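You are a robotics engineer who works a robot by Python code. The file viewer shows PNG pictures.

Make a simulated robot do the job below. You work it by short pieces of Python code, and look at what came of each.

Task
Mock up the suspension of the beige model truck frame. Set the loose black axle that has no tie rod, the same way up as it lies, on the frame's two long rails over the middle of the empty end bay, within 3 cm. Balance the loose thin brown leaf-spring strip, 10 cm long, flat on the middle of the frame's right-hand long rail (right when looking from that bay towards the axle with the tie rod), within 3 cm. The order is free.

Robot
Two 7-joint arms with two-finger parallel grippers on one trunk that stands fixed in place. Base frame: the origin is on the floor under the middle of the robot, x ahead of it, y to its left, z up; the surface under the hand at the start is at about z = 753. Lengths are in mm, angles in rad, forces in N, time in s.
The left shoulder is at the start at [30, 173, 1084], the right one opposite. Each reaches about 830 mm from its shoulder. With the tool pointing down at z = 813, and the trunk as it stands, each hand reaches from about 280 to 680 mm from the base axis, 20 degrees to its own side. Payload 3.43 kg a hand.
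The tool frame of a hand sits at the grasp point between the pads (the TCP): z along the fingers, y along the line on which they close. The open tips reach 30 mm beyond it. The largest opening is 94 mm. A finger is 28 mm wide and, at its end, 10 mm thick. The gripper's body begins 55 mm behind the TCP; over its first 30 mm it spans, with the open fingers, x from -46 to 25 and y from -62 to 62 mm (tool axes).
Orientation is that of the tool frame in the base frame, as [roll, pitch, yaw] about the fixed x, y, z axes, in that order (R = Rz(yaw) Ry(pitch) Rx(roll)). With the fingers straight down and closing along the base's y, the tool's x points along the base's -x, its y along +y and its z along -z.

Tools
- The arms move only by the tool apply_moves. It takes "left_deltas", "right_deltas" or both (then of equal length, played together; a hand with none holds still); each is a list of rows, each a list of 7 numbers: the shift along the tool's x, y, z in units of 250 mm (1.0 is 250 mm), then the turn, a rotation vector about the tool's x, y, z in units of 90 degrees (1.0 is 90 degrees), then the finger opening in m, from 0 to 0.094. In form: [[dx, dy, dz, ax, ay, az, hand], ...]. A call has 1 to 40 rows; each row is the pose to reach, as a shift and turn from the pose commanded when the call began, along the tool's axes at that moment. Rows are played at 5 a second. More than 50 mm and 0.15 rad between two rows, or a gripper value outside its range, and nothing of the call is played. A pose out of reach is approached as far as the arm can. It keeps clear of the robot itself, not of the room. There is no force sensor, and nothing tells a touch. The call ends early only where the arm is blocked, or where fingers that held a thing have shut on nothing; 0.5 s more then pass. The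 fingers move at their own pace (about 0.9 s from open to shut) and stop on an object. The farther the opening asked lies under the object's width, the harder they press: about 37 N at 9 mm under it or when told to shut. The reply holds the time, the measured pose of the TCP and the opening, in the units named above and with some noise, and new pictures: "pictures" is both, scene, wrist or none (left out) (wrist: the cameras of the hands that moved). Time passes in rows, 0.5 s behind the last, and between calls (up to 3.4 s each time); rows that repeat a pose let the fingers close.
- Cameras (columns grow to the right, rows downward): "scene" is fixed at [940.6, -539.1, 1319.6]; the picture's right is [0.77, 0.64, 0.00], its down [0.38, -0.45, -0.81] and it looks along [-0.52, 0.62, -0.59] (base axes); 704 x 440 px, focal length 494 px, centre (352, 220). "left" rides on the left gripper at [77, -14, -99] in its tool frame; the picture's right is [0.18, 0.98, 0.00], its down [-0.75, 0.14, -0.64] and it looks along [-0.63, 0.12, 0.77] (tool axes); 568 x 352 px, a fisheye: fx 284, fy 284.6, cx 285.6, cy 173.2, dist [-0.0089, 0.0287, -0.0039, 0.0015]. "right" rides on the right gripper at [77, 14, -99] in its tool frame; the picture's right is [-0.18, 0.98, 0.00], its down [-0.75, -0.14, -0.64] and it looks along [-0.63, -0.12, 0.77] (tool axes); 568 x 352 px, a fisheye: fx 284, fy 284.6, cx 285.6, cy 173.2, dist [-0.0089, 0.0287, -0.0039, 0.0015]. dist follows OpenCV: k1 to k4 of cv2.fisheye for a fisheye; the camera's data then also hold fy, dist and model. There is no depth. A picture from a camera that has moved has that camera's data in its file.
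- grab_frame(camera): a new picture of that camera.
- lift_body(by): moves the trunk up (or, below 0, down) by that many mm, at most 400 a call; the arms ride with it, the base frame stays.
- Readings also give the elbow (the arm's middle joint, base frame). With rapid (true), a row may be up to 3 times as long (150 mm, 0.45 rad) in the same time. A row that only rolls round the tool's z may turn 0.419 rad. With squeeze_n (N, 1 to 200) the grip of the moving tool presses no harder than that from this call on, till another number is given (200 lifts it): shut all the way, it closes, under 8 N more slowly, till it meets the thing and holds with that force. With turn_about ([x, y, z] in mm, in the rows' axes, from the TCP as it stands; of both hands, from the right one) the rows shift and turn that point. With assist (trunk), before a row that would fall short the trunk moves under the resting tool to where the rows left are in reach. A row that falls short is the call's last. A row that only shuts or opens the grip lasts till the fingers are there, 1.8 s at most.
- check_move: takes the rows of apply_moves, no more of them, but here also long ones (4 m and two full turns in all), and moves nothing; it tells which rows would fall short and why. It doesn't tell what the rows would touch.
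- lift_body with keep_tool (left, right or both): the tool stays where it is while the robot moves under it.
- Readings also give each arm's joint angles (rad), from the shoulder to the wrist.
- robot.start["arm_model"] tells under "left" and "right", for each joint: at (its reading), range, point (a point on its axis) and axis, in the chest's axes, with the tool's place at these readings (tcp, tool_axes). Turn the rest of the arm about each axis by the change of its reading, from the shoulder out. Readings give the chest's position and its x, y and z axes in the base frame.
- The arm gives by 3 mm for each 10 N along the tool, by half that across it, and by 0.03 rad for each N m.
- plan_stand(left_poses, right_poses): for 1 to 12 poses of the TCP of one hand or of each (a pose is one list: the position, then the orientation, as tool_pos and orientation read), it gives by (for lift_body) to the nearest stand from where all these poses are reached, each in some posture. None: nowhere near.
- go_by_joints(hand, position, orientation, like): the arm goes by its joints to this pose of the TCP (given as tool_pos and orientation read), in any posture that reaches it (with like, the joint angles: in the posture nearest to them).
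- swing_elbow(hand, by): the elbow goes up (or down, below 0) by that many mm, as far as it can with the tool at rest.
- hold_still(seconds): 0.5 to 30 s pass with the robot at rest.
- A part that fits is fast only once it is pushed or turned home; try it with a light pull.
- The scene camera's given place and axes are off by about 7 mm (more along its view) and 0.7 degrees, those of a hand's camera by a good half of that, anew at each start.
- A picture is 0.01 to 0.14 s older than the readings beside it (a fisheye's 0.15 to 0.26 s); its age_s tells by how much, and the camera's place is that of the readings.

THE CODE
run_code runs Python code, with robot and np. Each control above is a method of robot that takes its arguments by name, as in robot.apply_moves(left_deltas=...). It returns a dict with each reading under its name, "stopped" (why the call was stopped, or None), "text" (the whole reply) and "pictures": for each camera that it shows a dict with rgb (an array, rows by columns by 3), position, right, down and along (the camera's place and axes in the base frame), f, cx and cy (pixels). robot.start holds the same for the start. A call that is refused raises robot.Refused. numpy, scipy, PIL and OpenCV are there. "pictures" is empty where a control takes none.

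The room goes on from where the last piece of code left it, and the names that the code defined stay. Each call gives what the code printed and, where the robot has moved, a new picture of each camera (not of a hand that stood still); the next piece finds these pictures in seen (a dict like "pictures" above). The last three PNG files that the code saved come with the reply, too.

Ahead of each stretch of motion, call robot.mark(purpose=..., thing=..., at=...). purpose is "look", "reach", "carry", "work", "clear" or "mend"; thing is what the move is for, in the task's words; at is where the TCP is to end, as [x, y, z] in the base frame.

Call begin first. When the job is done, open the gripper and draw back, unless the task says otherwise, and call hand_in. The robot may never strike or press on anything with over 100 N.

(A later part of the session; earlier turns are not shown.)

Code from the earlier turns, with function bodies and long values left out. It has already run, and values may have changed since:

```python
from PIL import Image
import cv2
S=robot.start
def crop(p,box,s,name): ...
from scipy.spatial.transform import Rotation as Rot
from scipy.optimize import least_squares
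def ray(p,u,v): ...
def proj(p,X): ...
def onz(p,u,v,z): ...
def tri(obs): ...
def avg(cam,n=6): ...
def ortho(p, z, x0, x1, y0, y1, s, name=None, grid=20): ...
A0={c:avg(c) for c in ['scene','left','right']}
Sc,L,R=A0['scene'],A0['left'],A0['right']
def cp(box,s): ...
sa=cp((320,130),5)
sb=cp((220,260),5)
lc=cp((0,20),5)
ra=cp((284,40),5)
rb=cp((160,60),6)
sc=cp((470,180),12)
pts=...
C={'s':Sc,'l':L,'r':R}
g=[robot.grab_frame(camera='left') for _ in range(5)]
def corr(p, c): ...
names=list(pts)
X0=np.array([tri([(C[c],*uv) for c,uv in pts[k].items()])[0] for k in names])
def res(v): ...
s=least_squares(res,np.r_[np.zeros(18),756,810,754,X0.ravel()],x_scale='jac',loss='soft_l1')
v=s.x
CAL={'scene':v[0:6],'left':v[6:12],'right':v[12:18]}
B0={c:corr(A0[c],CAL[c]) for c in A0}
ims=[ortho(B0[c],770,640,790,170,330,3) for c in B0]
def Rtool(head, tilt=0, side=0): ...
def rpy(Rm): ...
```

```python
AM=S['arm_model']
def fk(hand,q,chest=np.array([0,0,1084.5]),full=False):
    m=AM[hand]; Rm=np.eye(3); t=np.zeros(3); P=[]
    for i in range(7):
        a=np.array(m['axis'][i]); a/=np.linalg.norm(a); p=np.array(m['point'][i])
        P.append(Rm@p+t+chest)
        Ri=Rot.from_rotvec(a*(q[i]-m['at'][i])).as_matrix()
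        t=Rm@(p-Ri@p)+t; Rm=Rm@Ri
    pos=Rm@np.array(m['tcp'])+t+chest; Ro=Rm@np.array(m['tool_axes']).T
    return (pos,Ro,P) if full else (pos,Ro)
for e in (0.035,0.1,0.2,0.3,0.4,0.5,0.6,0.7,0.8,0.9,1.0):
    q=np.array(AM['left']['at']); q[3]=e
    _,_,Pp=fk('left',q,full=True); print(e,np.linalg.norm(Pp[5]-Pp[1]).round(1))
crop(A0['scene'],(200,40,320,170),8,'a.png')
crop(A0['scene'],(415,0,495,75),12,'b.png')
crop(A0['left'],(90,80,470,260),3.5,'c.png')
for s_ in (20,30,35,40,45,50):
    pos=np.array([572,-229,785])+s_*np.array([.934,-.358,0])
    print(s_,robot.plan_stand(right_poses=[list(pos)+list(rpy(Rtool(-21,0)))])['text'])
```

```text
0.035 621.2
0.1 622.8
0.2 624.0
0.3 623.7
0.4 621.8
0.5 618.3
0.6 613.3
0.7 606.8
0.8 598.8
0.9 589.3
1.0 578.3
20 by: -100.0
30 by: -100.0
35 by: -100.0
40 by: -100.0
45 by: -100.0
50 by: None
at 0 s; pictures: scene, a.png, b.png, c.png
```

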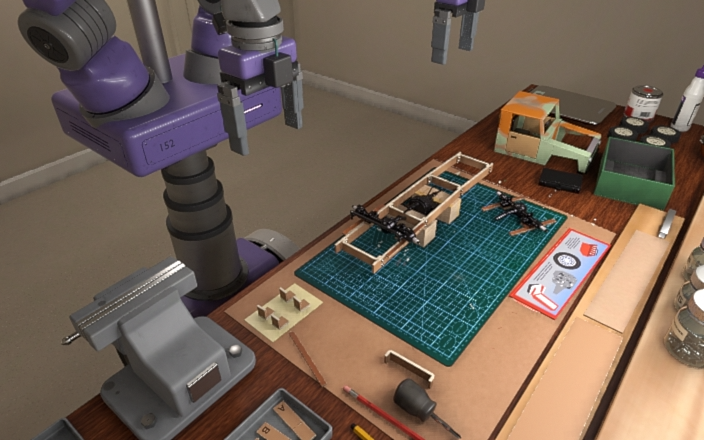

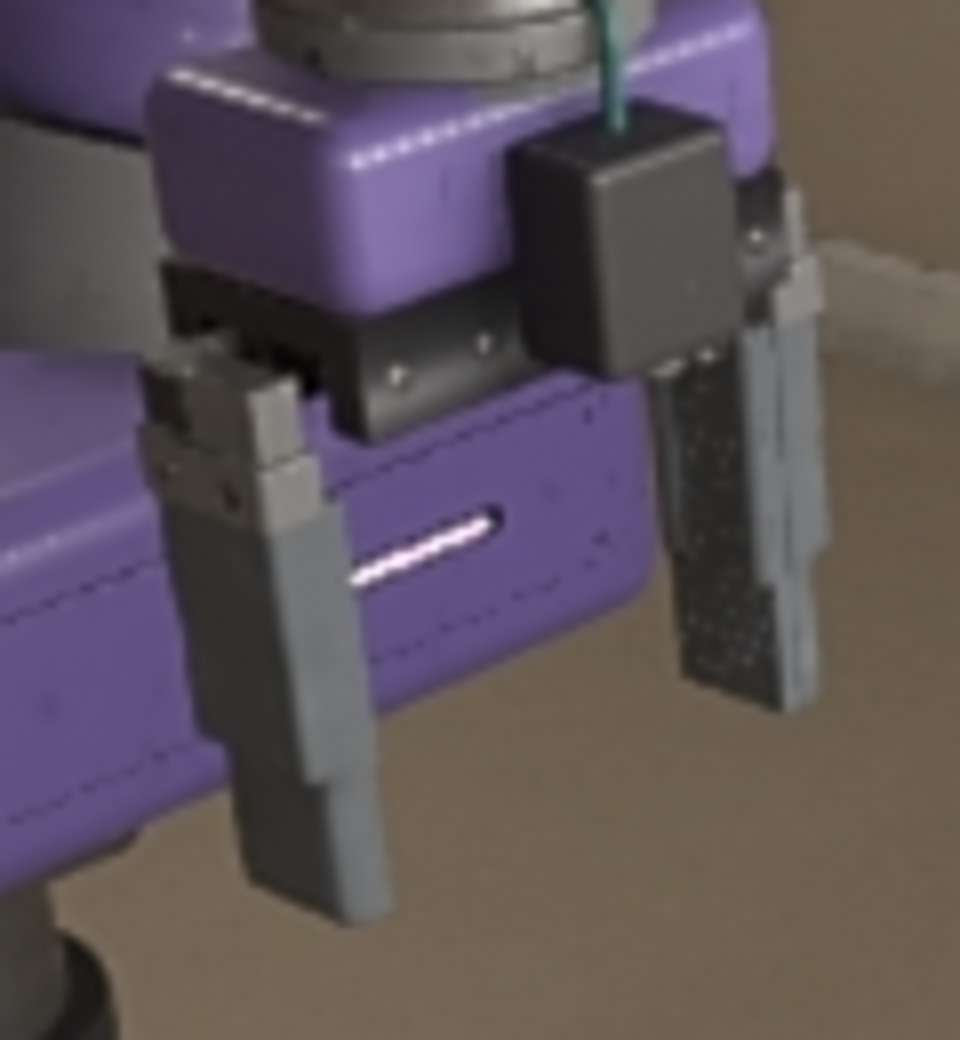

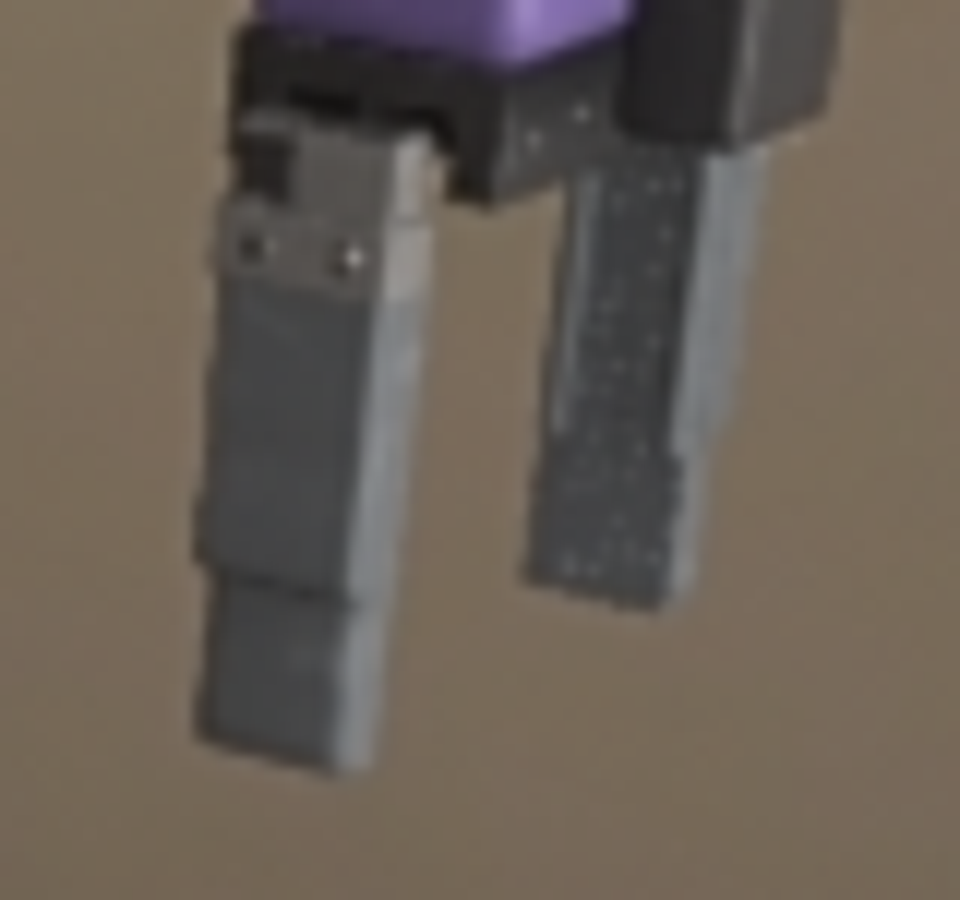

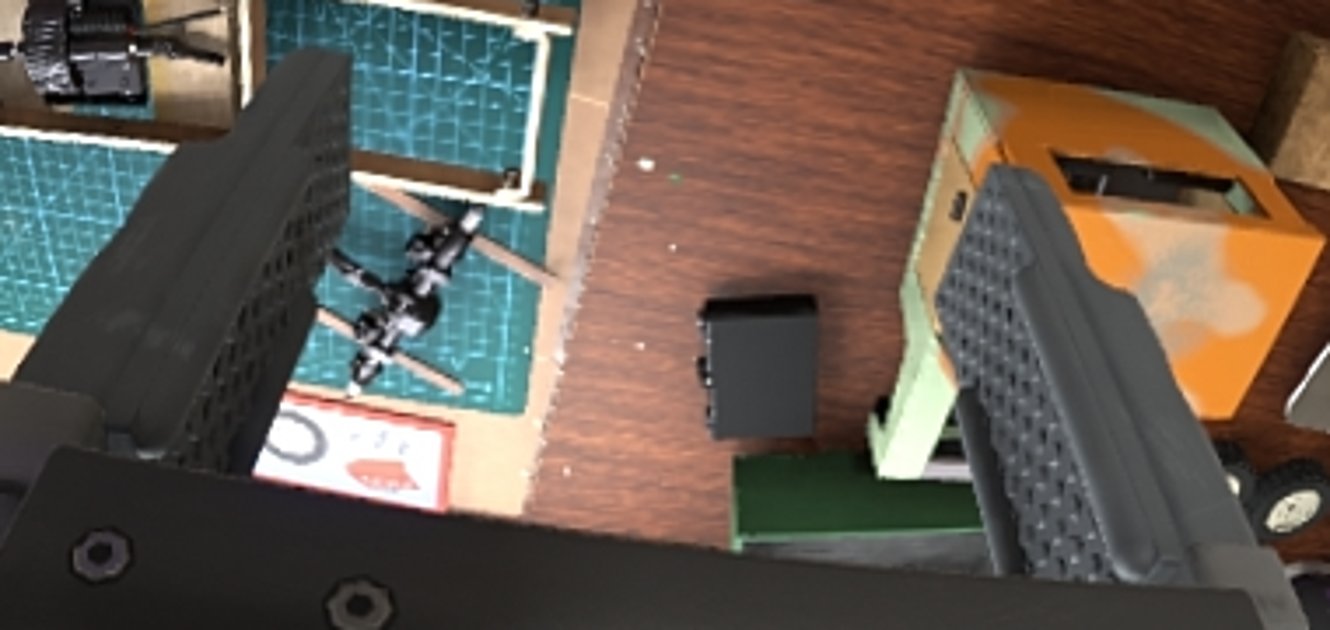

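```python
robot.mark(purpose='reach',thing='loose black axle without tie rod',at=[681,262,793])
r=robot.lift_body(by=-100)
print(r['text'])
LOG=[S,r]
A1={c:avg(c,4) for c in ['scene','left','right']}
for c in A1: print(A1[c]['position'])
crop(A1['left'],(0,0,284,240),5,'a.png')
crop(A1['right'],(140,20,568,260),3.2,'b.png')
```

```text
time: 1.8
left_tool_pos: [482.7, 339.6, 925.6]
left_orientation: [-3.141, 0.002, 3.14]
left_grip_width: 93.8
left_joint angles: [0.188, 0.464, -0.059, 1.491, -0.349, 1.124, -0.098]
left_elbow: [203.6, 298.9, 1230.8]
right_tool_pos: [448.7, -122.6, 917.9]
right_orientation: [-3.141, 0.0, 3.141]
right_grip_width: 94.0
right_joint angles: [-0.309, 0.466, -0.11, 1.791, -0.353, 0.991, 0.419]
right_elbow: [199.9, -219.9, 1258.0]
trunk travel left (down, up): [-101.0, 309.0]
chest position: [0.4, 0.3, 985.4]
chest axes: [[1.0, 0.0, 0.0001], [0.0, 1.0, 0.0], [-0.0001, 0.0, 1.0]]
[ 940.6 -539.1 1319.6]
[ 406.1  323.6 1026. ]
[ 370.5 -107.9 1017.9]
at 2 s; pictures: scene, right, left, a.png, b.png
```

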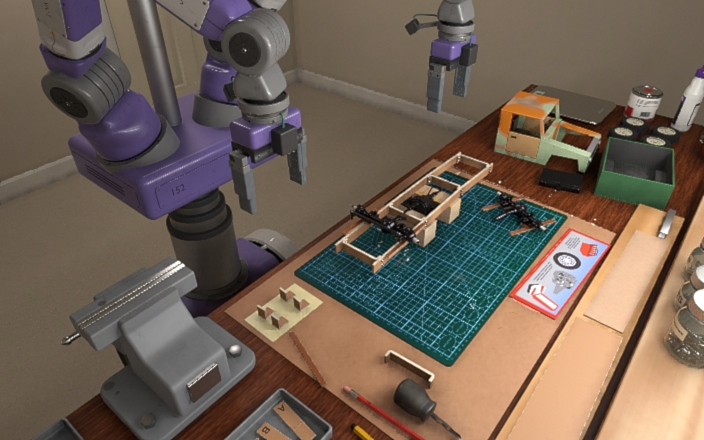

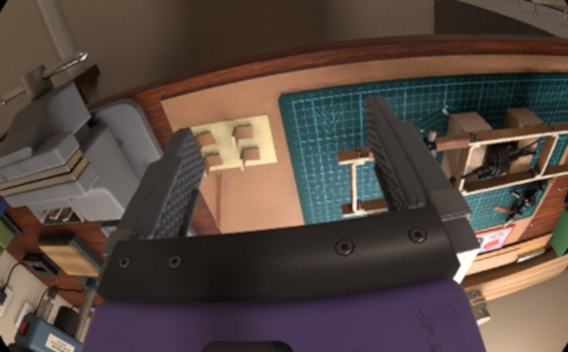

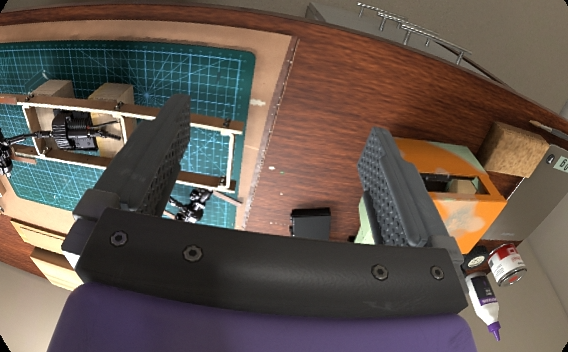

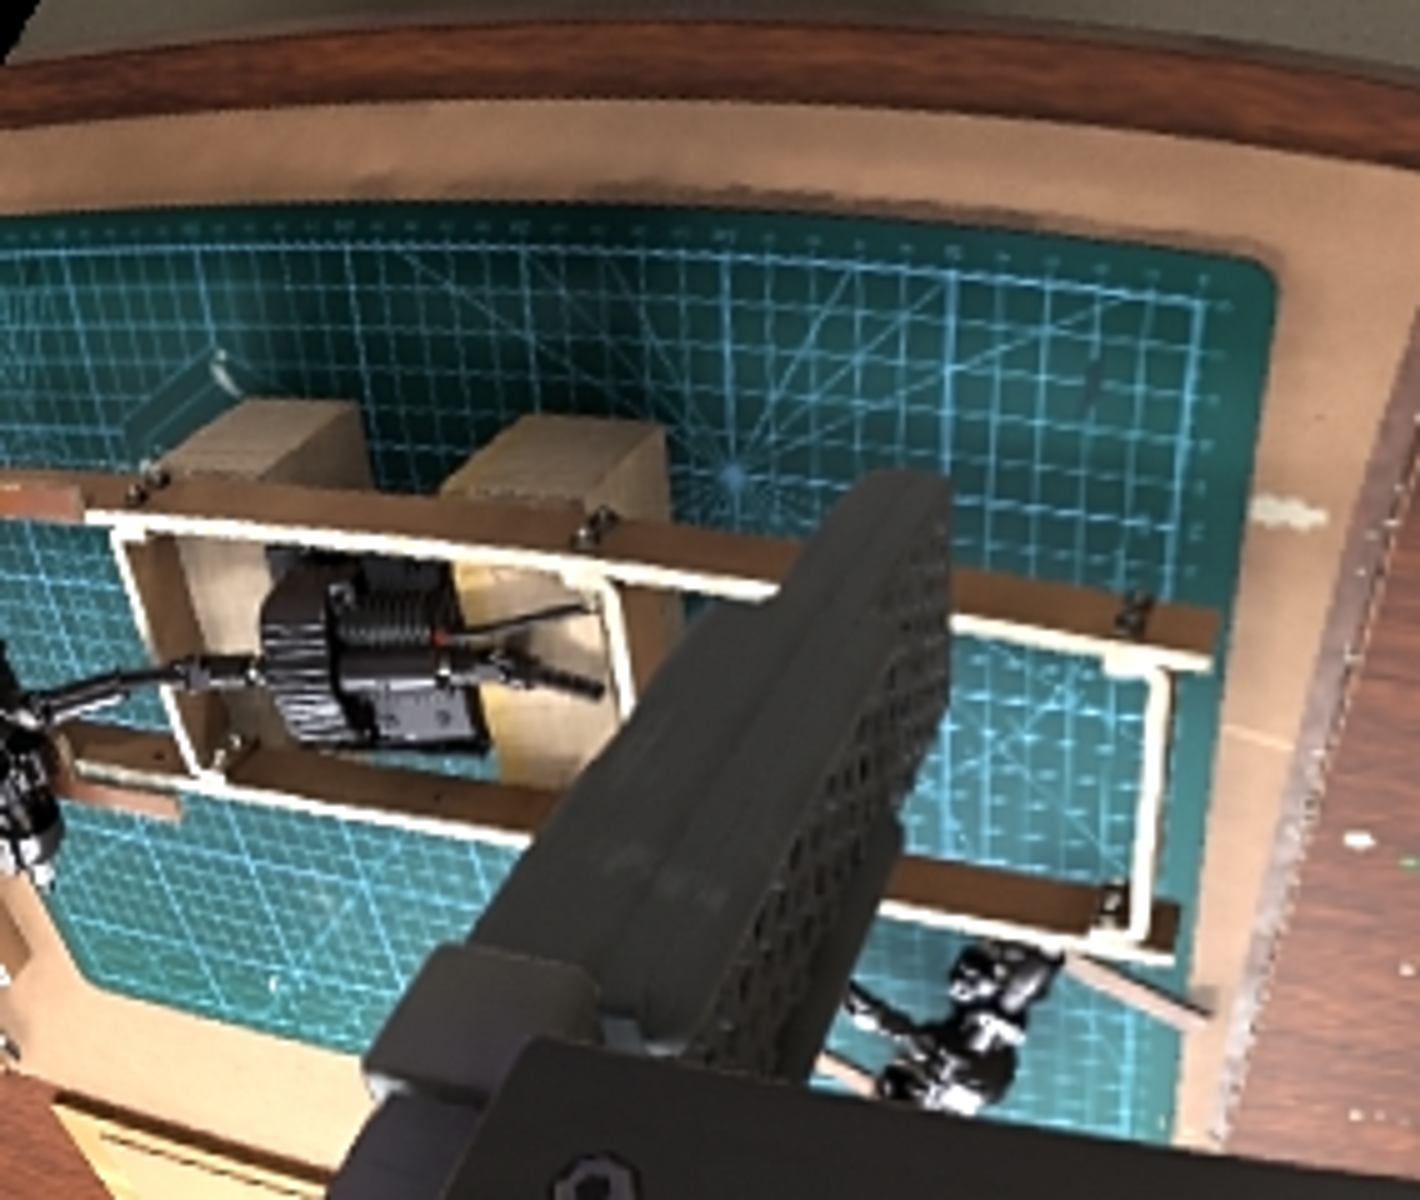

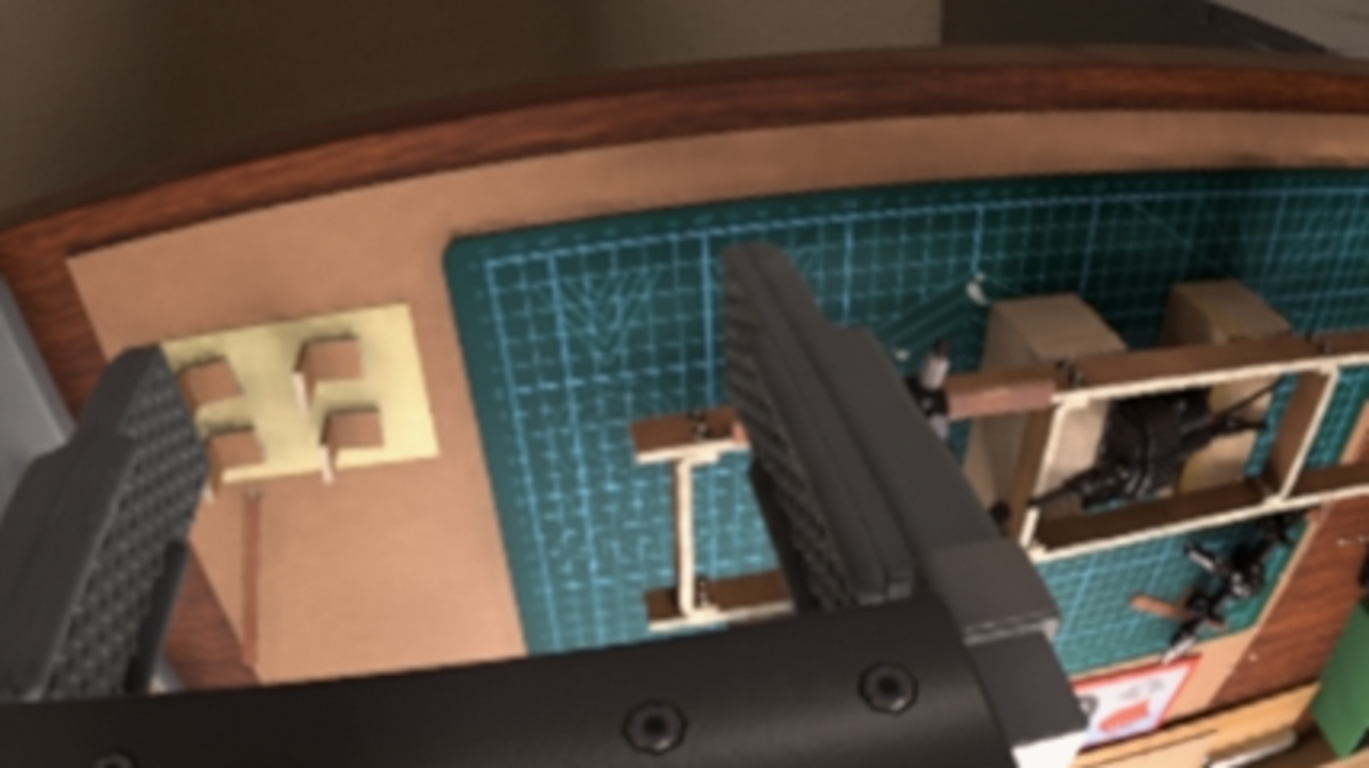

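```python
crop(A1['scene'],(395,0,495,120),8,'a.png')
print(proj(corr(A1['scene'],CAL['scene']),A1['left']['position']))
CMD={'left':[np.array([483.3,339.6,925.3]),Rtool(0)],'right':[np.array([448.3,-122.4,916.7]),Rtool(0)]}
def rows_for(hand,poses):
    p0,R0=CMD[hand]; out=[]
    for p,Rm,g in poses:
        out.append(list(R0.T@(np.asarray(p)-p0)/250)+list(Rot.from_matrix(R0.T@Rm).as_rotvec()/(np.pi/2))+[g/1000])
    return [[float(x) for x in o] for o in out]
def bez(ctrl,t):
    c=[np.asarray(x,float) for x in ctrl]
    while len(c)>1: c=[a*(1-t)+b*t for a,b in zip(c[:-1],c[1:])]
    return c[0]
def path(hand,ctrl,R1,g0,g1,n,start=None,rspan=(0,1),gspan=(0,1)):
    p0,R0=start or CMD[hand]; rv=Rot.from_matrix(R0.T@R1).as_rotvec(); out=[]
    for i in range(1,n+1):
        t=i/n; t=t*t*(3-2*t)
        tr=np.clip((t-rspan[0])/(rspan[1]-rspan[0]),0,1); tg=np.clip((t-gspan[0])/(gspan[1]-gspan[0]),0,1)
        out.append((bez([p0]+list(ctrl),t),R0@Rot.from_rotvec(rv*tr).as_matrix(),g0+(g1-g0)*tg))
    return out
def check(hand,poses): print(robot.check_move(**{hand+'_deltas':rows_for(hand,poses)})['text'])
def go(hand,poses,**kw):
    r=robot.apply_moves(**{hand+'_deltas':rows_for(hand,poses)},**kw)
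    CMD[hand]=[np.asarray(poses[-1][0],float),poses[-1][1]]
    LOG.append(r); print(r['text'])
    Rm=Rot.from_euler('xyz',r[hand+'_orientation']).as_matrix()
    print('err',(np.array(r[hand+'_tool_pos'])-CMD[hand][0]).round(1),Rot.from_matrix(Rm@CMD[hand][1].T).as_rotvec().round(4))
    return r
Rg=Rtool(-26,20)
tipg=np.array([690,257,765.]); pg=tipg-30*Rg[:,2]; pre=pg-50*Rg[:,2]
print(pg,pre)
ps=path('left',[[590,305,935],pre-45*Rg[:,2],pre],Rg,94,60,12)
check('left',ps+[(pg,Rg,60)])
for t in (15,17):
    Rm=Rtool(-26,t); check('left',ps+[(tipg-30*Rm[:,2],Rm,60)])
print([ (p+30*Rm[:,2]).round() for p,Rm,g in ps])
# finger tip corners in the tool frame
def toolcam(side):
    sg=1 if side=='left' else -1
    p=dict(A0[side]); R0=Rot.from_euler('xyz',S[side+'_orientation']).as_matrix()
    p['position']=np.array([77,-14*sg,-99.])
    for k in ('right','down','along'): p[k]=R0.T@A0[side][k]
    return p
fc=cp((90,80),3.5); T=toolcam('left')
for (x,y),yy in [((350,55),-47),((349,215),-47),((992,168),47),((935,300),47)]:
    o,d=ray(T,*fc(x,y)); print((o+d*(30-o[2])/d[2]).round(1))
```

```text
[416.68493814  33.9628358 ]
[680.77782994 261.49795287 793.19077862] [665.40754652 268.994541   840.17540966]
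every row is in reach
every row is in reach
every row is in reach
[array([490., 338., 896.]), array([507., 332., 896.]), array([532., 323., 896.]), array([560., 313., 892.]), array([588., 303., 884.]), array([614., 292., 873.]), array([636., 283., 859.]), array([652., 276., 845.]), array([663., 270., 832.]), array([670., 267., 821.]), array([674., 265., 814.]), array([675., 264., 812.])]
[ 12.3 -51.5  30. ]
[-16.2 -51.6  30. ]
[11.3 46.7 30. ]
[-15.3  46.4  30. ]
at 2 s; pictures: scene, a.png
```

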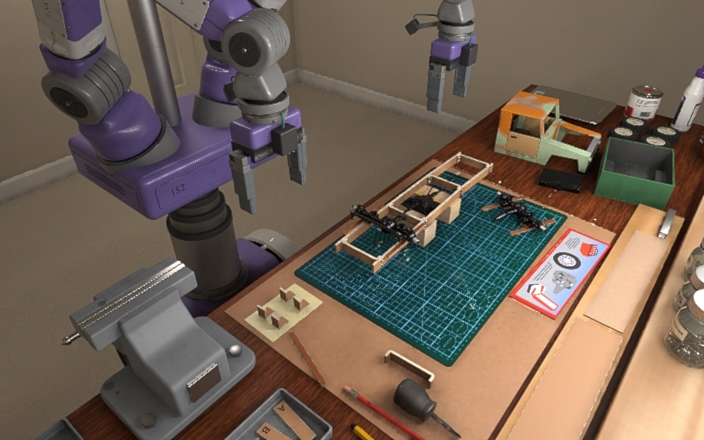

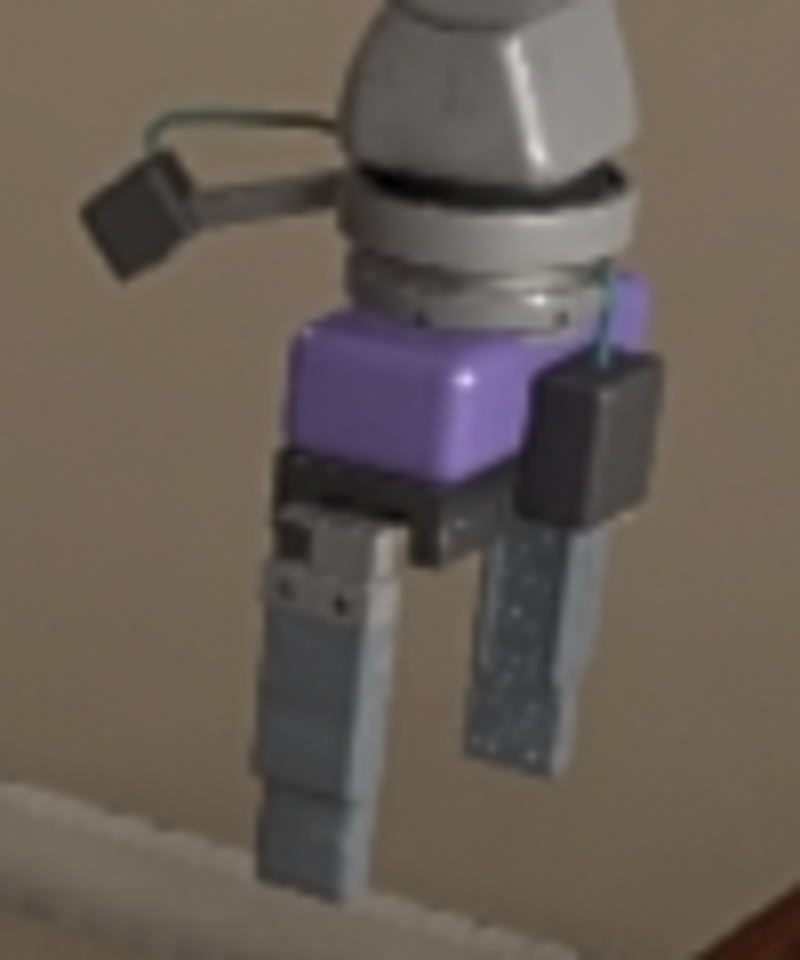

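```python
robot.mark(purpose='reach',thing='loose black axle without tie rod',at=[float(x) for x in pg])
r=go('left',ps)
A2={c:avg(c,4) for c in ['scene','left']}
crop(A2['left'],(160,0,420,240),5,'a.png')
```

```text
time: 4.5
left_tool_pos: [666.7, 269.6, 839.5]
left_orientation: [-3.14, 0.348, 2.693]
left_grip_width: 61.1
left_joint angles: [0.234, 0.995, 0.138, 0.895, -0.304, 0.93, -0.539]
left_elbow: [315.1, 284.1, 1102.2]
right_tool_pos: [448.3, -123.0, 916.4]
right_orientation: [-3.141, 0.0, 3.141]
right_grip_width: 94.0
right_joint angles: [-0.309, 0.468, -0.11, 1.794, -0.353, 0.988, 0.419]
right_elbow: [201.6, -217.8, 1257.3]
left joints allow a turn about the tool's z of: [2.618, -4.014]
trunk travel left (down, up): [-101.0, 309.0]
chest position: [0.5, 0.3, 985.3]
chest axes: [[1.0, 0.0, 0.0], [0.0, 1.0, 0.0], [0.0, 0.0, 1.0]]
err [ 1.3  0.6 -0.7] [-0.0009  0.0016  0.0046]
at 5 s; pictures: scene, left, a.png
```

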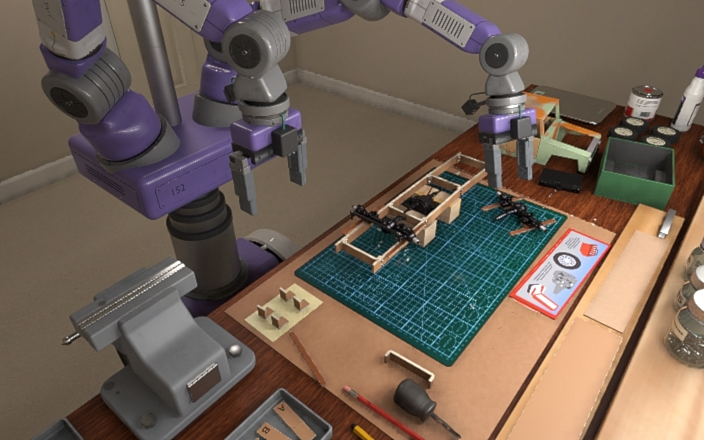

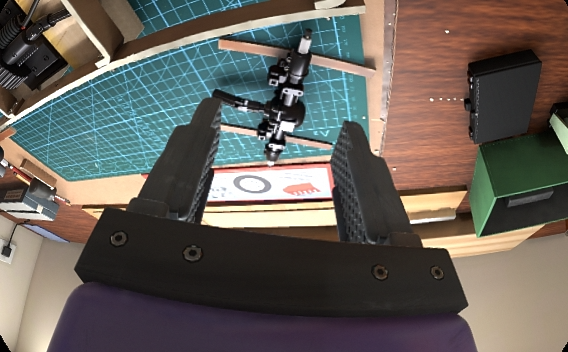

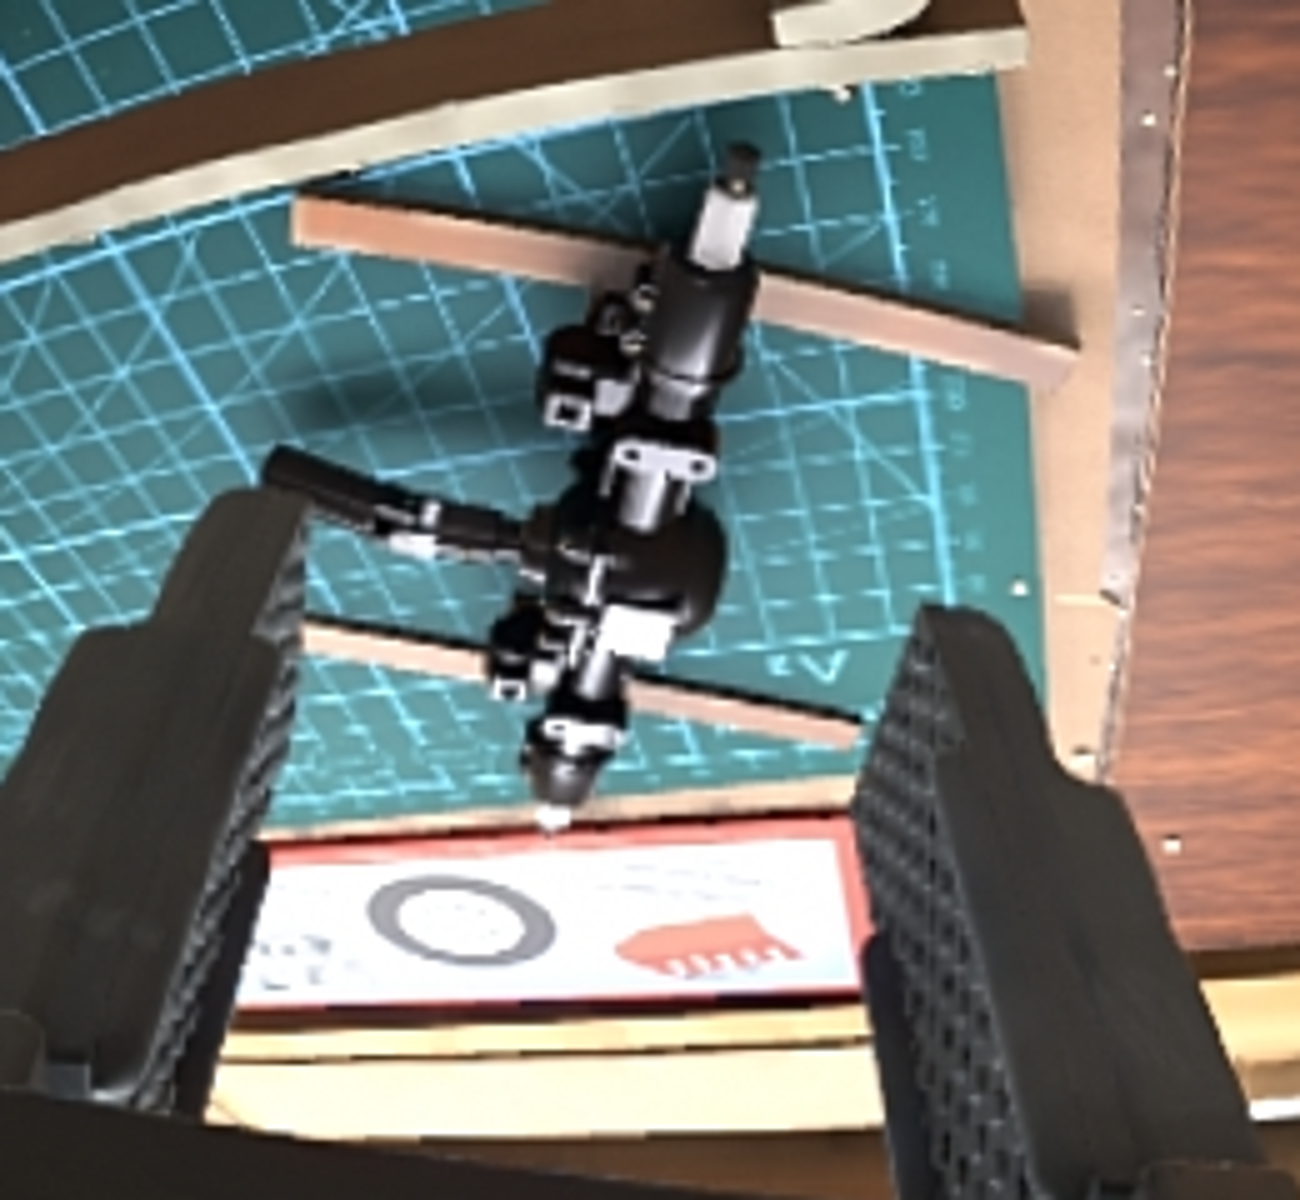

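```python
l1=cp((0,0),5); l2=cp((160,0),5); r1=cp((140,20),3.2)
IM={'s':('scene',A0['scene']),'l':('left',A0['left']),'r':('right',A0['right']),'l1':('left',A1['left']),'r1':('right',A1['right']),'l2':('left',A2['left'])}
pts['far+'].update(l1=l1(1172,962),l2=l2(1025,48)); pts['near+'].update(l1=l1(1211,663))
pts['crumb'].update(l1=l1(1358,840),l2=(447,31.5))
pts['ax0'].update(l2=l2(722,232)); pts['ax1'].update(l2=l2(554,810))
pts['sp0b'].update(l2=l2(1063,370)); pts['sp1b'].update(l2=l2(858,737))
pts['sp0a']=dict(s=sc(148,355),l2=l2(295,221))
pts['shaft']=dict(s=sc(308,470),r=ra(997,577),l2=l2(272,468))
pts['near-'].update(r1=r1(637,460)); pts['far-'].update(r1=r1(649,627))
pts['y0'].update(r1=r1(409,304)); pts['y1'].update(r1=r1(439,455)); pts['st0'].update(r1=r1(253,494))
for k in ['m-+','m++','m--','m+-']: pts['c'+k]=pts.pop(k)
pts['mstar']=dict(l=lc(882,222),l1=l1(733,477))
pts['mg-+']=dict(l=lc(1257,88),l1=l1(1200,300),r=ra(1295,70))
pts['mg--']=dict(l=lc(52,60),r=ra(30,155),r1=r1(488,264),s=sb(410,52))
pts['mg+-']=dict(r=ra(155,863),s=sb(1152,490))
TC={h:toolcam(h) for h in ('left','right')}
FING=[('left',fc(350,55),(14,-47,30)),('left',fc(349,215),(-14,-47,30)),('left',fc(992,168),(14,47,30)),('left',fc(935,300),(-14,47,30)),
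('left',l2(312,500),(14,-30.5,30)),('left',l2(922,603),(14,30.5,30)),('left',l2(852,795),(-14,30.5,30)),
('right',r1(160,344),(14,-47,30)),('right',r1(209,467),(-14,-47,30)),('right',r1(723,250),(14,47,30)),('right',r1(724,392),(-14,47,30))]
for h,uv,X in FING:
    o,d=ray(TC[h],*uv); print(h,X,(o+d*(30-o[2])/d[2]).round(1))
PL=[]  # plane matches (imgA,uvA,imgB,uvB)
def bundle(verbose=True):
    global CAL,CAM,PT,ZZ,FO
    keys=list(IM); names=list(pts); nk=len(keys)
    X0=np.array([tri([(corr(IM[c][1],CAL[IM[c][0]]),*uv) for c,uv in pts[k].items()])[0] for k in names])
    idx={'scene':0,'left':6,'right':12}
    def cams(v):
        return {k:corr(IM[k][1],v[idx[IM[k][0]]:idx[IM[k][0]]+6]+(0 if IM[k][0]=='scene' else v[24+6*i:30+6*i])) for i,k in enumerate(keys)}
    def res(v):
        cs=cams(v); zm,zr,zy=v[18:21]; fo=v[21:24]
        X=v[24+6*nk:].reshape(-1,3); r=[]
        for k,x in zip(names,X):
            for c,uv in pts[k].items(): r+=list((proj(cs[c],x)-uv)/(1.2 if k[:2]=='cm' else 0.7))
            if k[0]=='m' or k[:2]=='cm': r.append((x[2]-zm)/0.2)
            if k[:3] in('nea','far'): r.append((x[2]-zr)/0.3)
            if k[0]=='y': r.append((x[2]-zy)/0.2)
        for h,uv,Xf in FING:
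            Xf=np.array(Xf,float)+fo*np.sign(Xf)
            r+=list((proj(corr(TC[h],v[idx[h]:idx[h]+6]),Xf)-uv)/0.8)
        for a,da,b,uvb,w in PL:
            p=cs[a]; d=da@np.stack([p['right'],p['down'],p['along']])
            Xp=p['position']+d*((zm-p['position'][2])/d[:,2:3])
            r+=list(((proj(cs[b],Xp)-uvb)*w).ravel())
        r+=list(v[0:3]/np.array([6,6,10]))+list(v[3:6]/0.012)
        for i in (6,12): r+=list(v[i:i+3]/3)+list(v[i+3:i+6]/0.006)
        r+=list((v[24:24+6*nk].reshape(-1,6)/np.array([.6,.6,.6,.001,.001,.001])).ravel())
        r+=[(zy-754)/2,(zm-zy-2)/1.5]+list(fo/np.array([1,1,.5]))
        return np.array(r)
    s=least_squares(res,np.r_[CAL['scene'],CAL['left'],CAL['right'],756,811,754,0,0,0,np.zeros(6*nk),X0.ravel()],x_scale='jac',loss='soft_l1',f_scale=1.5,max_nfev=40)
    v=s.x; CAL={'scene':v[0:6],'left':v[6:12],'right':v[12:18]}; CAM=cams(v); ZZ=v[18:21]; FO=v[21:24]
    PT=dict(zip(names,v[24+6*nk:].reshape(-1,3)))
    np.set_printoptions(suppress=True,linewidth=150)
    print(v[:18].reshape(3,6).round(4),ZZ.round(2),FO.round(2),round(s.cost,1),len(s.fun))
    print(dict(zip(keys,v[24:24+6*nk].reshape(-1,6)[:,:3].round(1).tolist())))
    if verbose: print({k:x.round(1).tolist() for k,x in PT.items()})
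bundle()
ims=[ortho(CAM[c],ZZ[0],470,800,-150,320,1.45,grid=0) for c in CAM]
Image.fromarray(np.vstack([np.hstack(ims[:2]),np.hstack(ims[2:4]),np.hstack(ims[4:6])])).save('a.png')
```

```text
left (14, -47, 30) [ 12.3 -51.5  30. ]
left (-14, -47, 30) [-16.2 -51.6  30. ]
left (14, 47, 30) [11.3 46.7 30. ]
left (-14, 47, 30) [-15.3  46.4  30. ]
left (14, -30.5, 30) [ 12.2 -34.3  30. ]
left (14, 30.5, 30) [12.1 29.5 30. ]
left (-14, 30.5, 30) [-13.7  29.1  30. ]
right (14, -47, 30) [ 12.6 -51.4  30. ]
right (-14, -47, 30) [-14.5 -52.1  30. ]
right (14, 47, 30) [12.3 42.9 30. ]
right (-14, 47, 30) [-15.1  42.3  30. ]
[[ 1.1252 11.6113 -1.598  -0.006   0.0087  0.0082]
 [ 1.8718 -1.8312  2.3261 -0.0035  0.0055 -0.0015]
 [ 4.2978 -1.4333 -2.7429 -0.0012  0.0002 -0.0009]] [754.64 809.89 753.48] [-0.48  0.77 -0.12] 217.0 263
{'s': [-0.0, 0.0, -0.0], 'l': [-0.1, 0.1, -0.0], 'r': [0.1, -0.3, 0.1], 'l1': [0.2, -0.1, -0.0], 'r1': [-0.1, 0.3, 0.0], 'l2': [-0.0, 0.1, -0.1]}
{'near+': [542.7, 312.7, 809.8], 'far+': [616.0, 310.8, 809.9], 'near-': [538.6, -84.1, 809.9], 'far-': [614.7, -84.2, 809.9], 'ax0': [654.6, 279.2, 769.6], 'ax1': [766.6, 223.8, 769.3], 'sp1a': [723.6, 185.6, 757.8], 'sp1b': [769.7, 278.1, 757.4], 'sp0b': [692.1, 317.2, 756.7], 'st0': [573.8, -226.7, 753.6], 'st1': [670.9, -264.1, 755.7], 'y0': [505.3, -148.6, 753.5], 'y1': [568.9, -151.3, 753.5], 'y2': [566.3, -255.6, 753.5], 'y3': [501.8, -252.7, 753.5], 'crumb': [629.4, 352.9, 751.3], 'sp0a': [647.8, 226.3, 756.6], 'shaft': [683.9, 206.6, 760.9], 'cm-+': [486.4, 310.7, 754.6], 'cm++': [783.8, 312.6, 754.6], 'cm--': [485.7, -133.6, 754.6], 'cm+-': [785.3, -136.3, 754.6], 'mstar': [545.5, 197.6, 754.6], 'mg-+': [494.8, 297.9, 754.7], 'mg--': [495.3, -120.7, 754.7], 'mg+-': [776.4, -122.2, 754.6]}
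at 5 s; pictures: a.png
```

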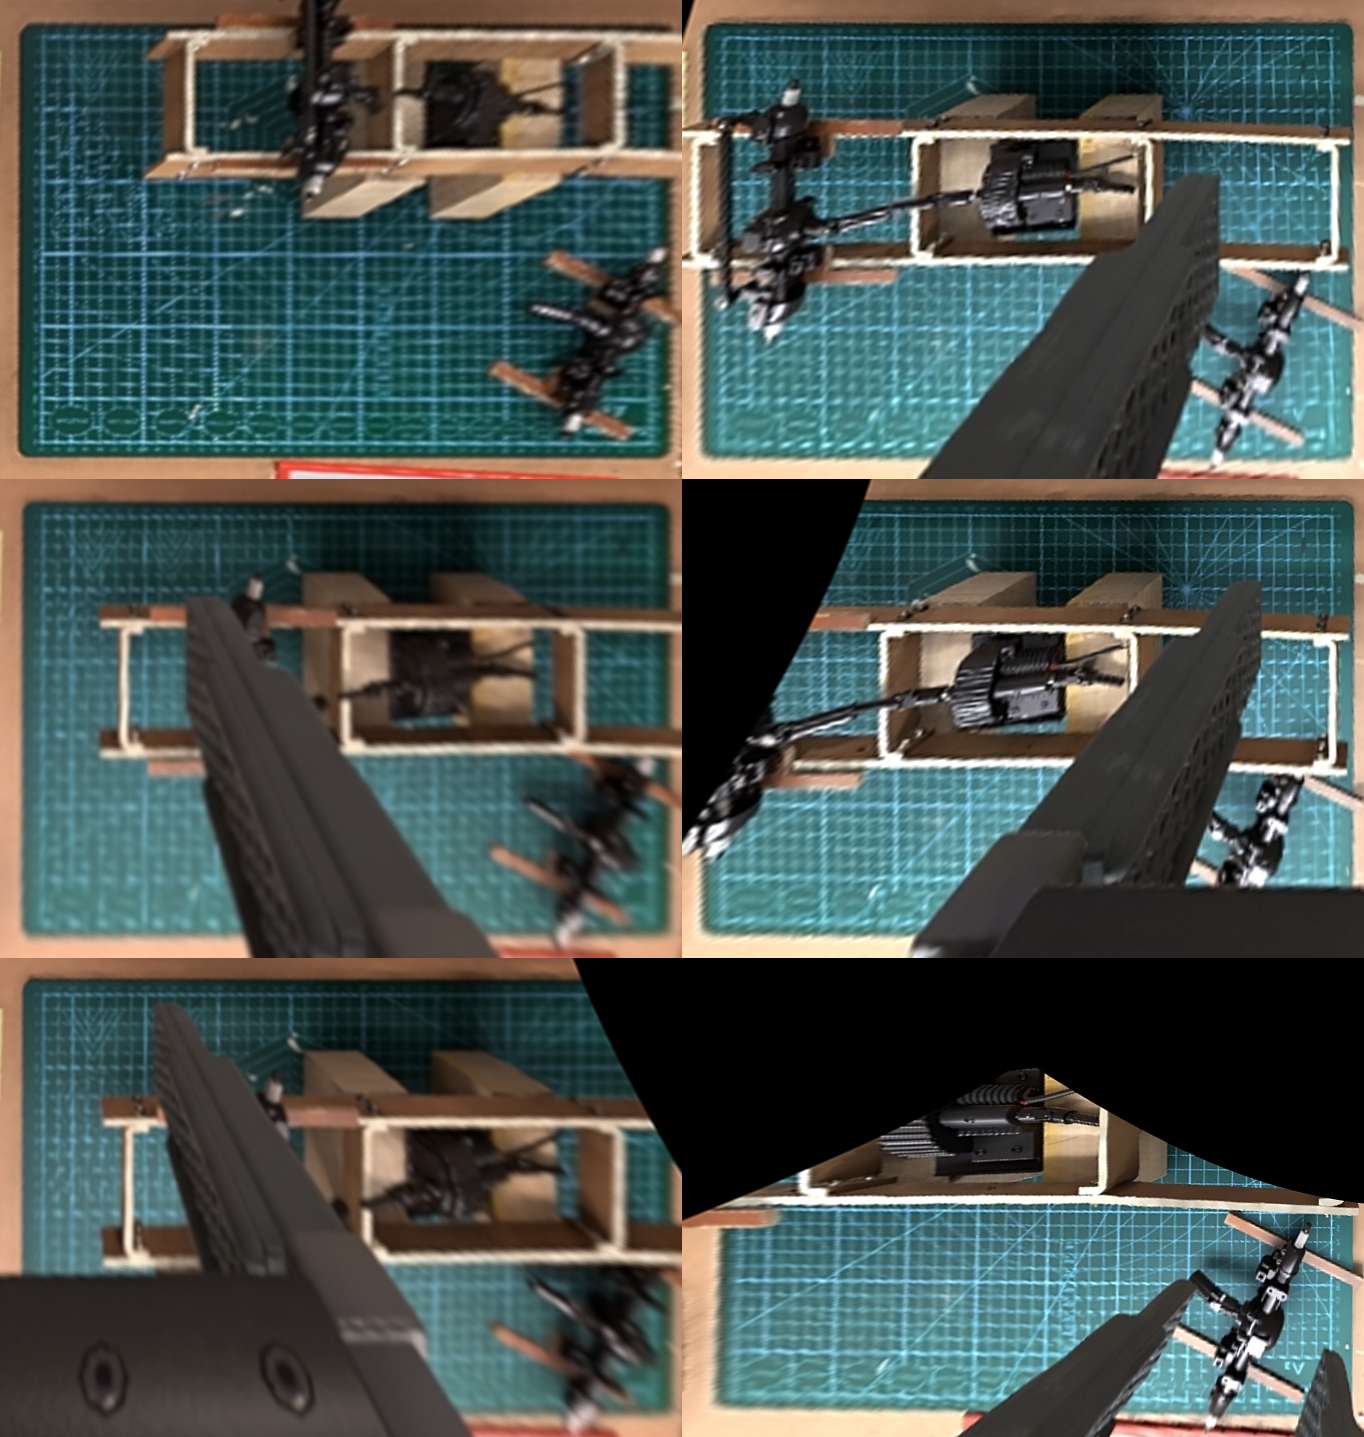

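```python
def resid():
    for k in pts:
        e={c:(proj(CAM[c],PT[k])-uv).round(1).tolist() for c,uv in pts[k].items()}
        if max(np.abs(x).max() for x in e.values())>1.5: print(k,e)
resid()
def matches(pairs,step=22,hw=14,sr=3.5):
    s=2; x0,y0=480,-140; O={}
    for k in set(sum(pairs,())):
        im=ortho(CAM[k],ZZ[0],x0,790,y0,315,s,grid=0).astype(np.float32)
        b=cv2.GaussianBlur(im,(0,0),1.5)
        m=((b[...,1]>b[...,0]*1.15+4)&(b[...,1]>30)).astype(np.uint8)
        g=im[...,2]+im[...,1]; g=cv2.GaussianBlur(g,(0,0),1.5)-cv2.GaussianBlur(g,(0,0),7)
        O[k]=(g,cv2.erode(m,np.ones((9,9),np.uint8)))
    out=[]; h=hw*s; q=int(sr*s)
    for a,b in pairs:
        da=[];ub=[];dd=[]
        for r_ in range(h+q,O[a][0].shape[0]-h-q,step*s):
            for c_ in range(h+q,O[a][0].shape[1]-h-q,step*s):
                sl=(slice(r_-h,r_+h+1),slice(c_-h,c_+h+1))
                if O[a][1][sl].mean()<.98 or O[b][1][sl].mean()<.98: continue
                cc=cv2.matchTemplate(O[b][0][r_-h-q:r_+h+q+1,c_-h-q:c_+h+q+1],O[a][0][sl],cv2.TM_CCOEFF_NORMED)
                i,j=np.unravel_index(cc.argmax(),cc.shape)
                if cc[i,j]<.6 or i in(0,2*q) or j in(0,2*q): continue
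                ci=cc[i-1,j]-2*cc[i,j]+cc[i+1,j]; cj=cc[i,j-1]-2*cc[i,j]+cc[i,j+1]
                if max(ci,cj)>-0.015: continue
                di=i-q+.5*(cc[i-1,j]-cc[i+1,j])/ci; dj=j-q+.5*(cc[i,j-1]-cc[i,j+1])/cj
                Xa=np.array([x0+r_/s,y0+c_/s,ZZ[0]]); Xb=Xa+[di/s,dj/s,0]
                p=CAM[a]; d=np.stack([p['right'],p['down'],p['along']])@(Xa-p['position'])
                da.append(d/np.linalg.norm(d)); ub.append(proj(CAM[b],Xb)); dd.append([di/s,dj/s])
        if da:
            out.append((a,np.array(da),b,np.array(ub),1/0.7 if 's' not in(a,b) else 1/1.5)); print(a,b,len(da),np.mean(dd,0).round(2),np.std(dd,0).round(2))
    return out
prs=[('l1','l'),('l2','l'),('l2','l1'),('l','r'),('r1','r'),('l2','r'),('l','r1'),('l1','r'),('l2','s'),('r','s'),('l','s')]
PL=matches(prs); bundle(); resid(); PL=matches(prs)
def axview(p,z,s=6):
    c=(PT['ax0']+PT['ax1'])/2; u=PT['ax1']-PT['ax0']; u[2]=0; u/=np.linalg.norm(u); w=np.array([-u[1],u[0],0])
    V,U=np.meshgrid(np.arange(-60,55,1/s),np.arange(-75,75,1/s))
    X=c+U[...,None]*u+V[...,None]*w; X[...,2]=z
    uv=proj(p,X).astype(np.float32); im=cv2.remap(p['rgb'],uv[...,0],uv[...,1],cv2.INTER_CUBIC)
    im=(255*(im/255.)**0.7).astype(np.uint8)
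    for a in range(-70,75,10):
        cv2.putText(im,str(a),(2,(a+75)*s+4),0,.45,(255,255,0),1)
        for b in range(-50,55,10): cv2.circle(im,((b+60)*s,(a+75)*s),2 if a==0 or b==0 else 1,(255,255,0),-1)
    return im
Image.fromarray(np.hstack([axview(CAM['l2'],769.5),axview(CAM['l'],769.5)])).save('a.png')
Image.fromarray(np.hstack([axview(CAM['s'],769.5),axview(CAM['l2'],757)])).save('b.png')
```

```text
sp0b {'s': [-0.1, 0.2], 'l': [-1.7, -0.3], 'r': [0.0, 0.3], 'l2': [0.5, -0.0]}
crumb {'s': [2.3, 0.0], 'l': [1.2, 2.6], 'r': [0.6, 2.2], 'l1': [1.5, 3.1], 'l2': [-20.8, -53.8]}
cm-+ {'s': [-11.0, -3.6], 'l': [-0.2, 1.0], 'r': [0.4, 0.5]}
l1 l 29 [ 1.17 -0.18] [0.48 0.22]
l2 l 1 [1.72 0.14] [0. 0.]
l2 l1 6 [2.58 2.17] [0.57 0.96]
l r 17 [-0.07  1.71] [0.22 0.31]
r1 r 13 [ 0.59 -0.4 ] [0.29 0.48]
l2 r 1 [ 1.88 -0.88] [0. 0.]
l r1 5 [-0.71  2.41] [0.14 0.49]
l1 r 14 [1.04 1.51] [0.37 0.29]
l2 s 23 [ 1.89 -0.78] [0.67 2.13]
r s 25 [-1.07 -0.35] [0.31 0.25]
l s 30 [-1.52  1.59] [0.24 0.26]
[[-0.5219  8.7092 -0.4875 -0.0086  0.0108  0.007 ]
 [ 1.65   -1.925   2.8725 -0.0035  0.0069 -0.0019]
 [ 4.0318 -1.6785 -1.7466 -0.0013  0.0018  0.0001]] [755.41 810.06 753.91] [-0.55  0.59 -0.05] 246.3 591
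{'s': [0.0, 0.0, -0.0], 'l': [-0.1, -0.0, -0.3], 'r': [-0.0, -0.8, -0.2], 'l1': [0.0, -0.0, -0.1], 'r1': [0.1, 0.3, 0.6], 'l2': [0.1, 0.4, 0.1]}
{'near+': [542.4, 312.7, 810.0], 'far+': [616.3, 310.7, 810.1], 'near-': [538.2, -83.8, 810.1], 'far-': [613.9, -83.7, 810.0], 'ax0': [654.6, 279.4, 770.2], 'ax1': [766.3, 224.6, 769.8], 'sp1a': [723.2, 186.2, 758.1], 'sp1b': [769.2, 278.6, 757.9], 'sp0b': [691.9, 317.3, 757.3], 'st0': [573.1, -225.7, 754.0], 'st1': [669.8, -263.0, 755.8], 'y0': [505.1, -148.0, 753.9], 'y1': [568.3, -150.6, 753.9], 'y2': [565.5, -254.5, 753.9], 'y3': [501.2, -251.6, 753.9], 'crumb': [629.1, 353.0, 751.8], 'sp0a': [648.1, 226.8, 757.5], 'shaft': [684.2, 207.3, 761.5], 'cm-+': [486.0, 310.8, 755.4], 'cm++': [783.2, 312.9, 755.4], 'cm--': [485.1, -132.8, 755.4], 'cm+-': [784.2, -135.3, 755.4], 'mstar': [545.1, 198.2, 755.4], 'mg-+': [494.5, 298.0, 755.4], 'mg--': [494.9, -120.1, 755.4], 'mg+-': [775.6, -121.4, 755.4]}
sp0b {'s': [-0.2, 0.3], 'l': [-1.8, 0.1], 'r': [0.1, 0.5], 'l2': [0.5, -0.2]}
crumb {'s': [2.0, 0.0], 'l': [1.2, 2.9], 'r': [0.6, 2.4], 'l1': [1.7, 3.2], 'l2': [-20.0, -54.8]}
cm-+ {'s': [-11.3, -3.8], 'l': [-0.3, 1.0], 'r': [0.7, 0.6]}
l1 l 30 [0.23 0.02] [0.27 0.18]
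l2 l 13 [1.21 1.78] [0.49 0.91]
l2 l1 10 [0.98 1.6 ] [0.35 1.03]
l r 17 [0.02 0.13] [0.21 0.35]
r1 r 13 [ 0.13 -0.03] [0.23 0.25]
l2 r 6 [1.2  0.15] [0.61 1.65]
l r1 5 [-0.08  0.31] [0.14 0.4 ]
l1 r 16 [0.22 0.22] [0.35 0.26]
l2 s 24 [ 0.72 -0.03] [0.52 1.88]
r s 24 [-0.05  0.09] [0.32 0.32]
l s 31 [-0.17  0.51] [0.13 0.49]
at 5 s; pictures: a.png, b.png
```

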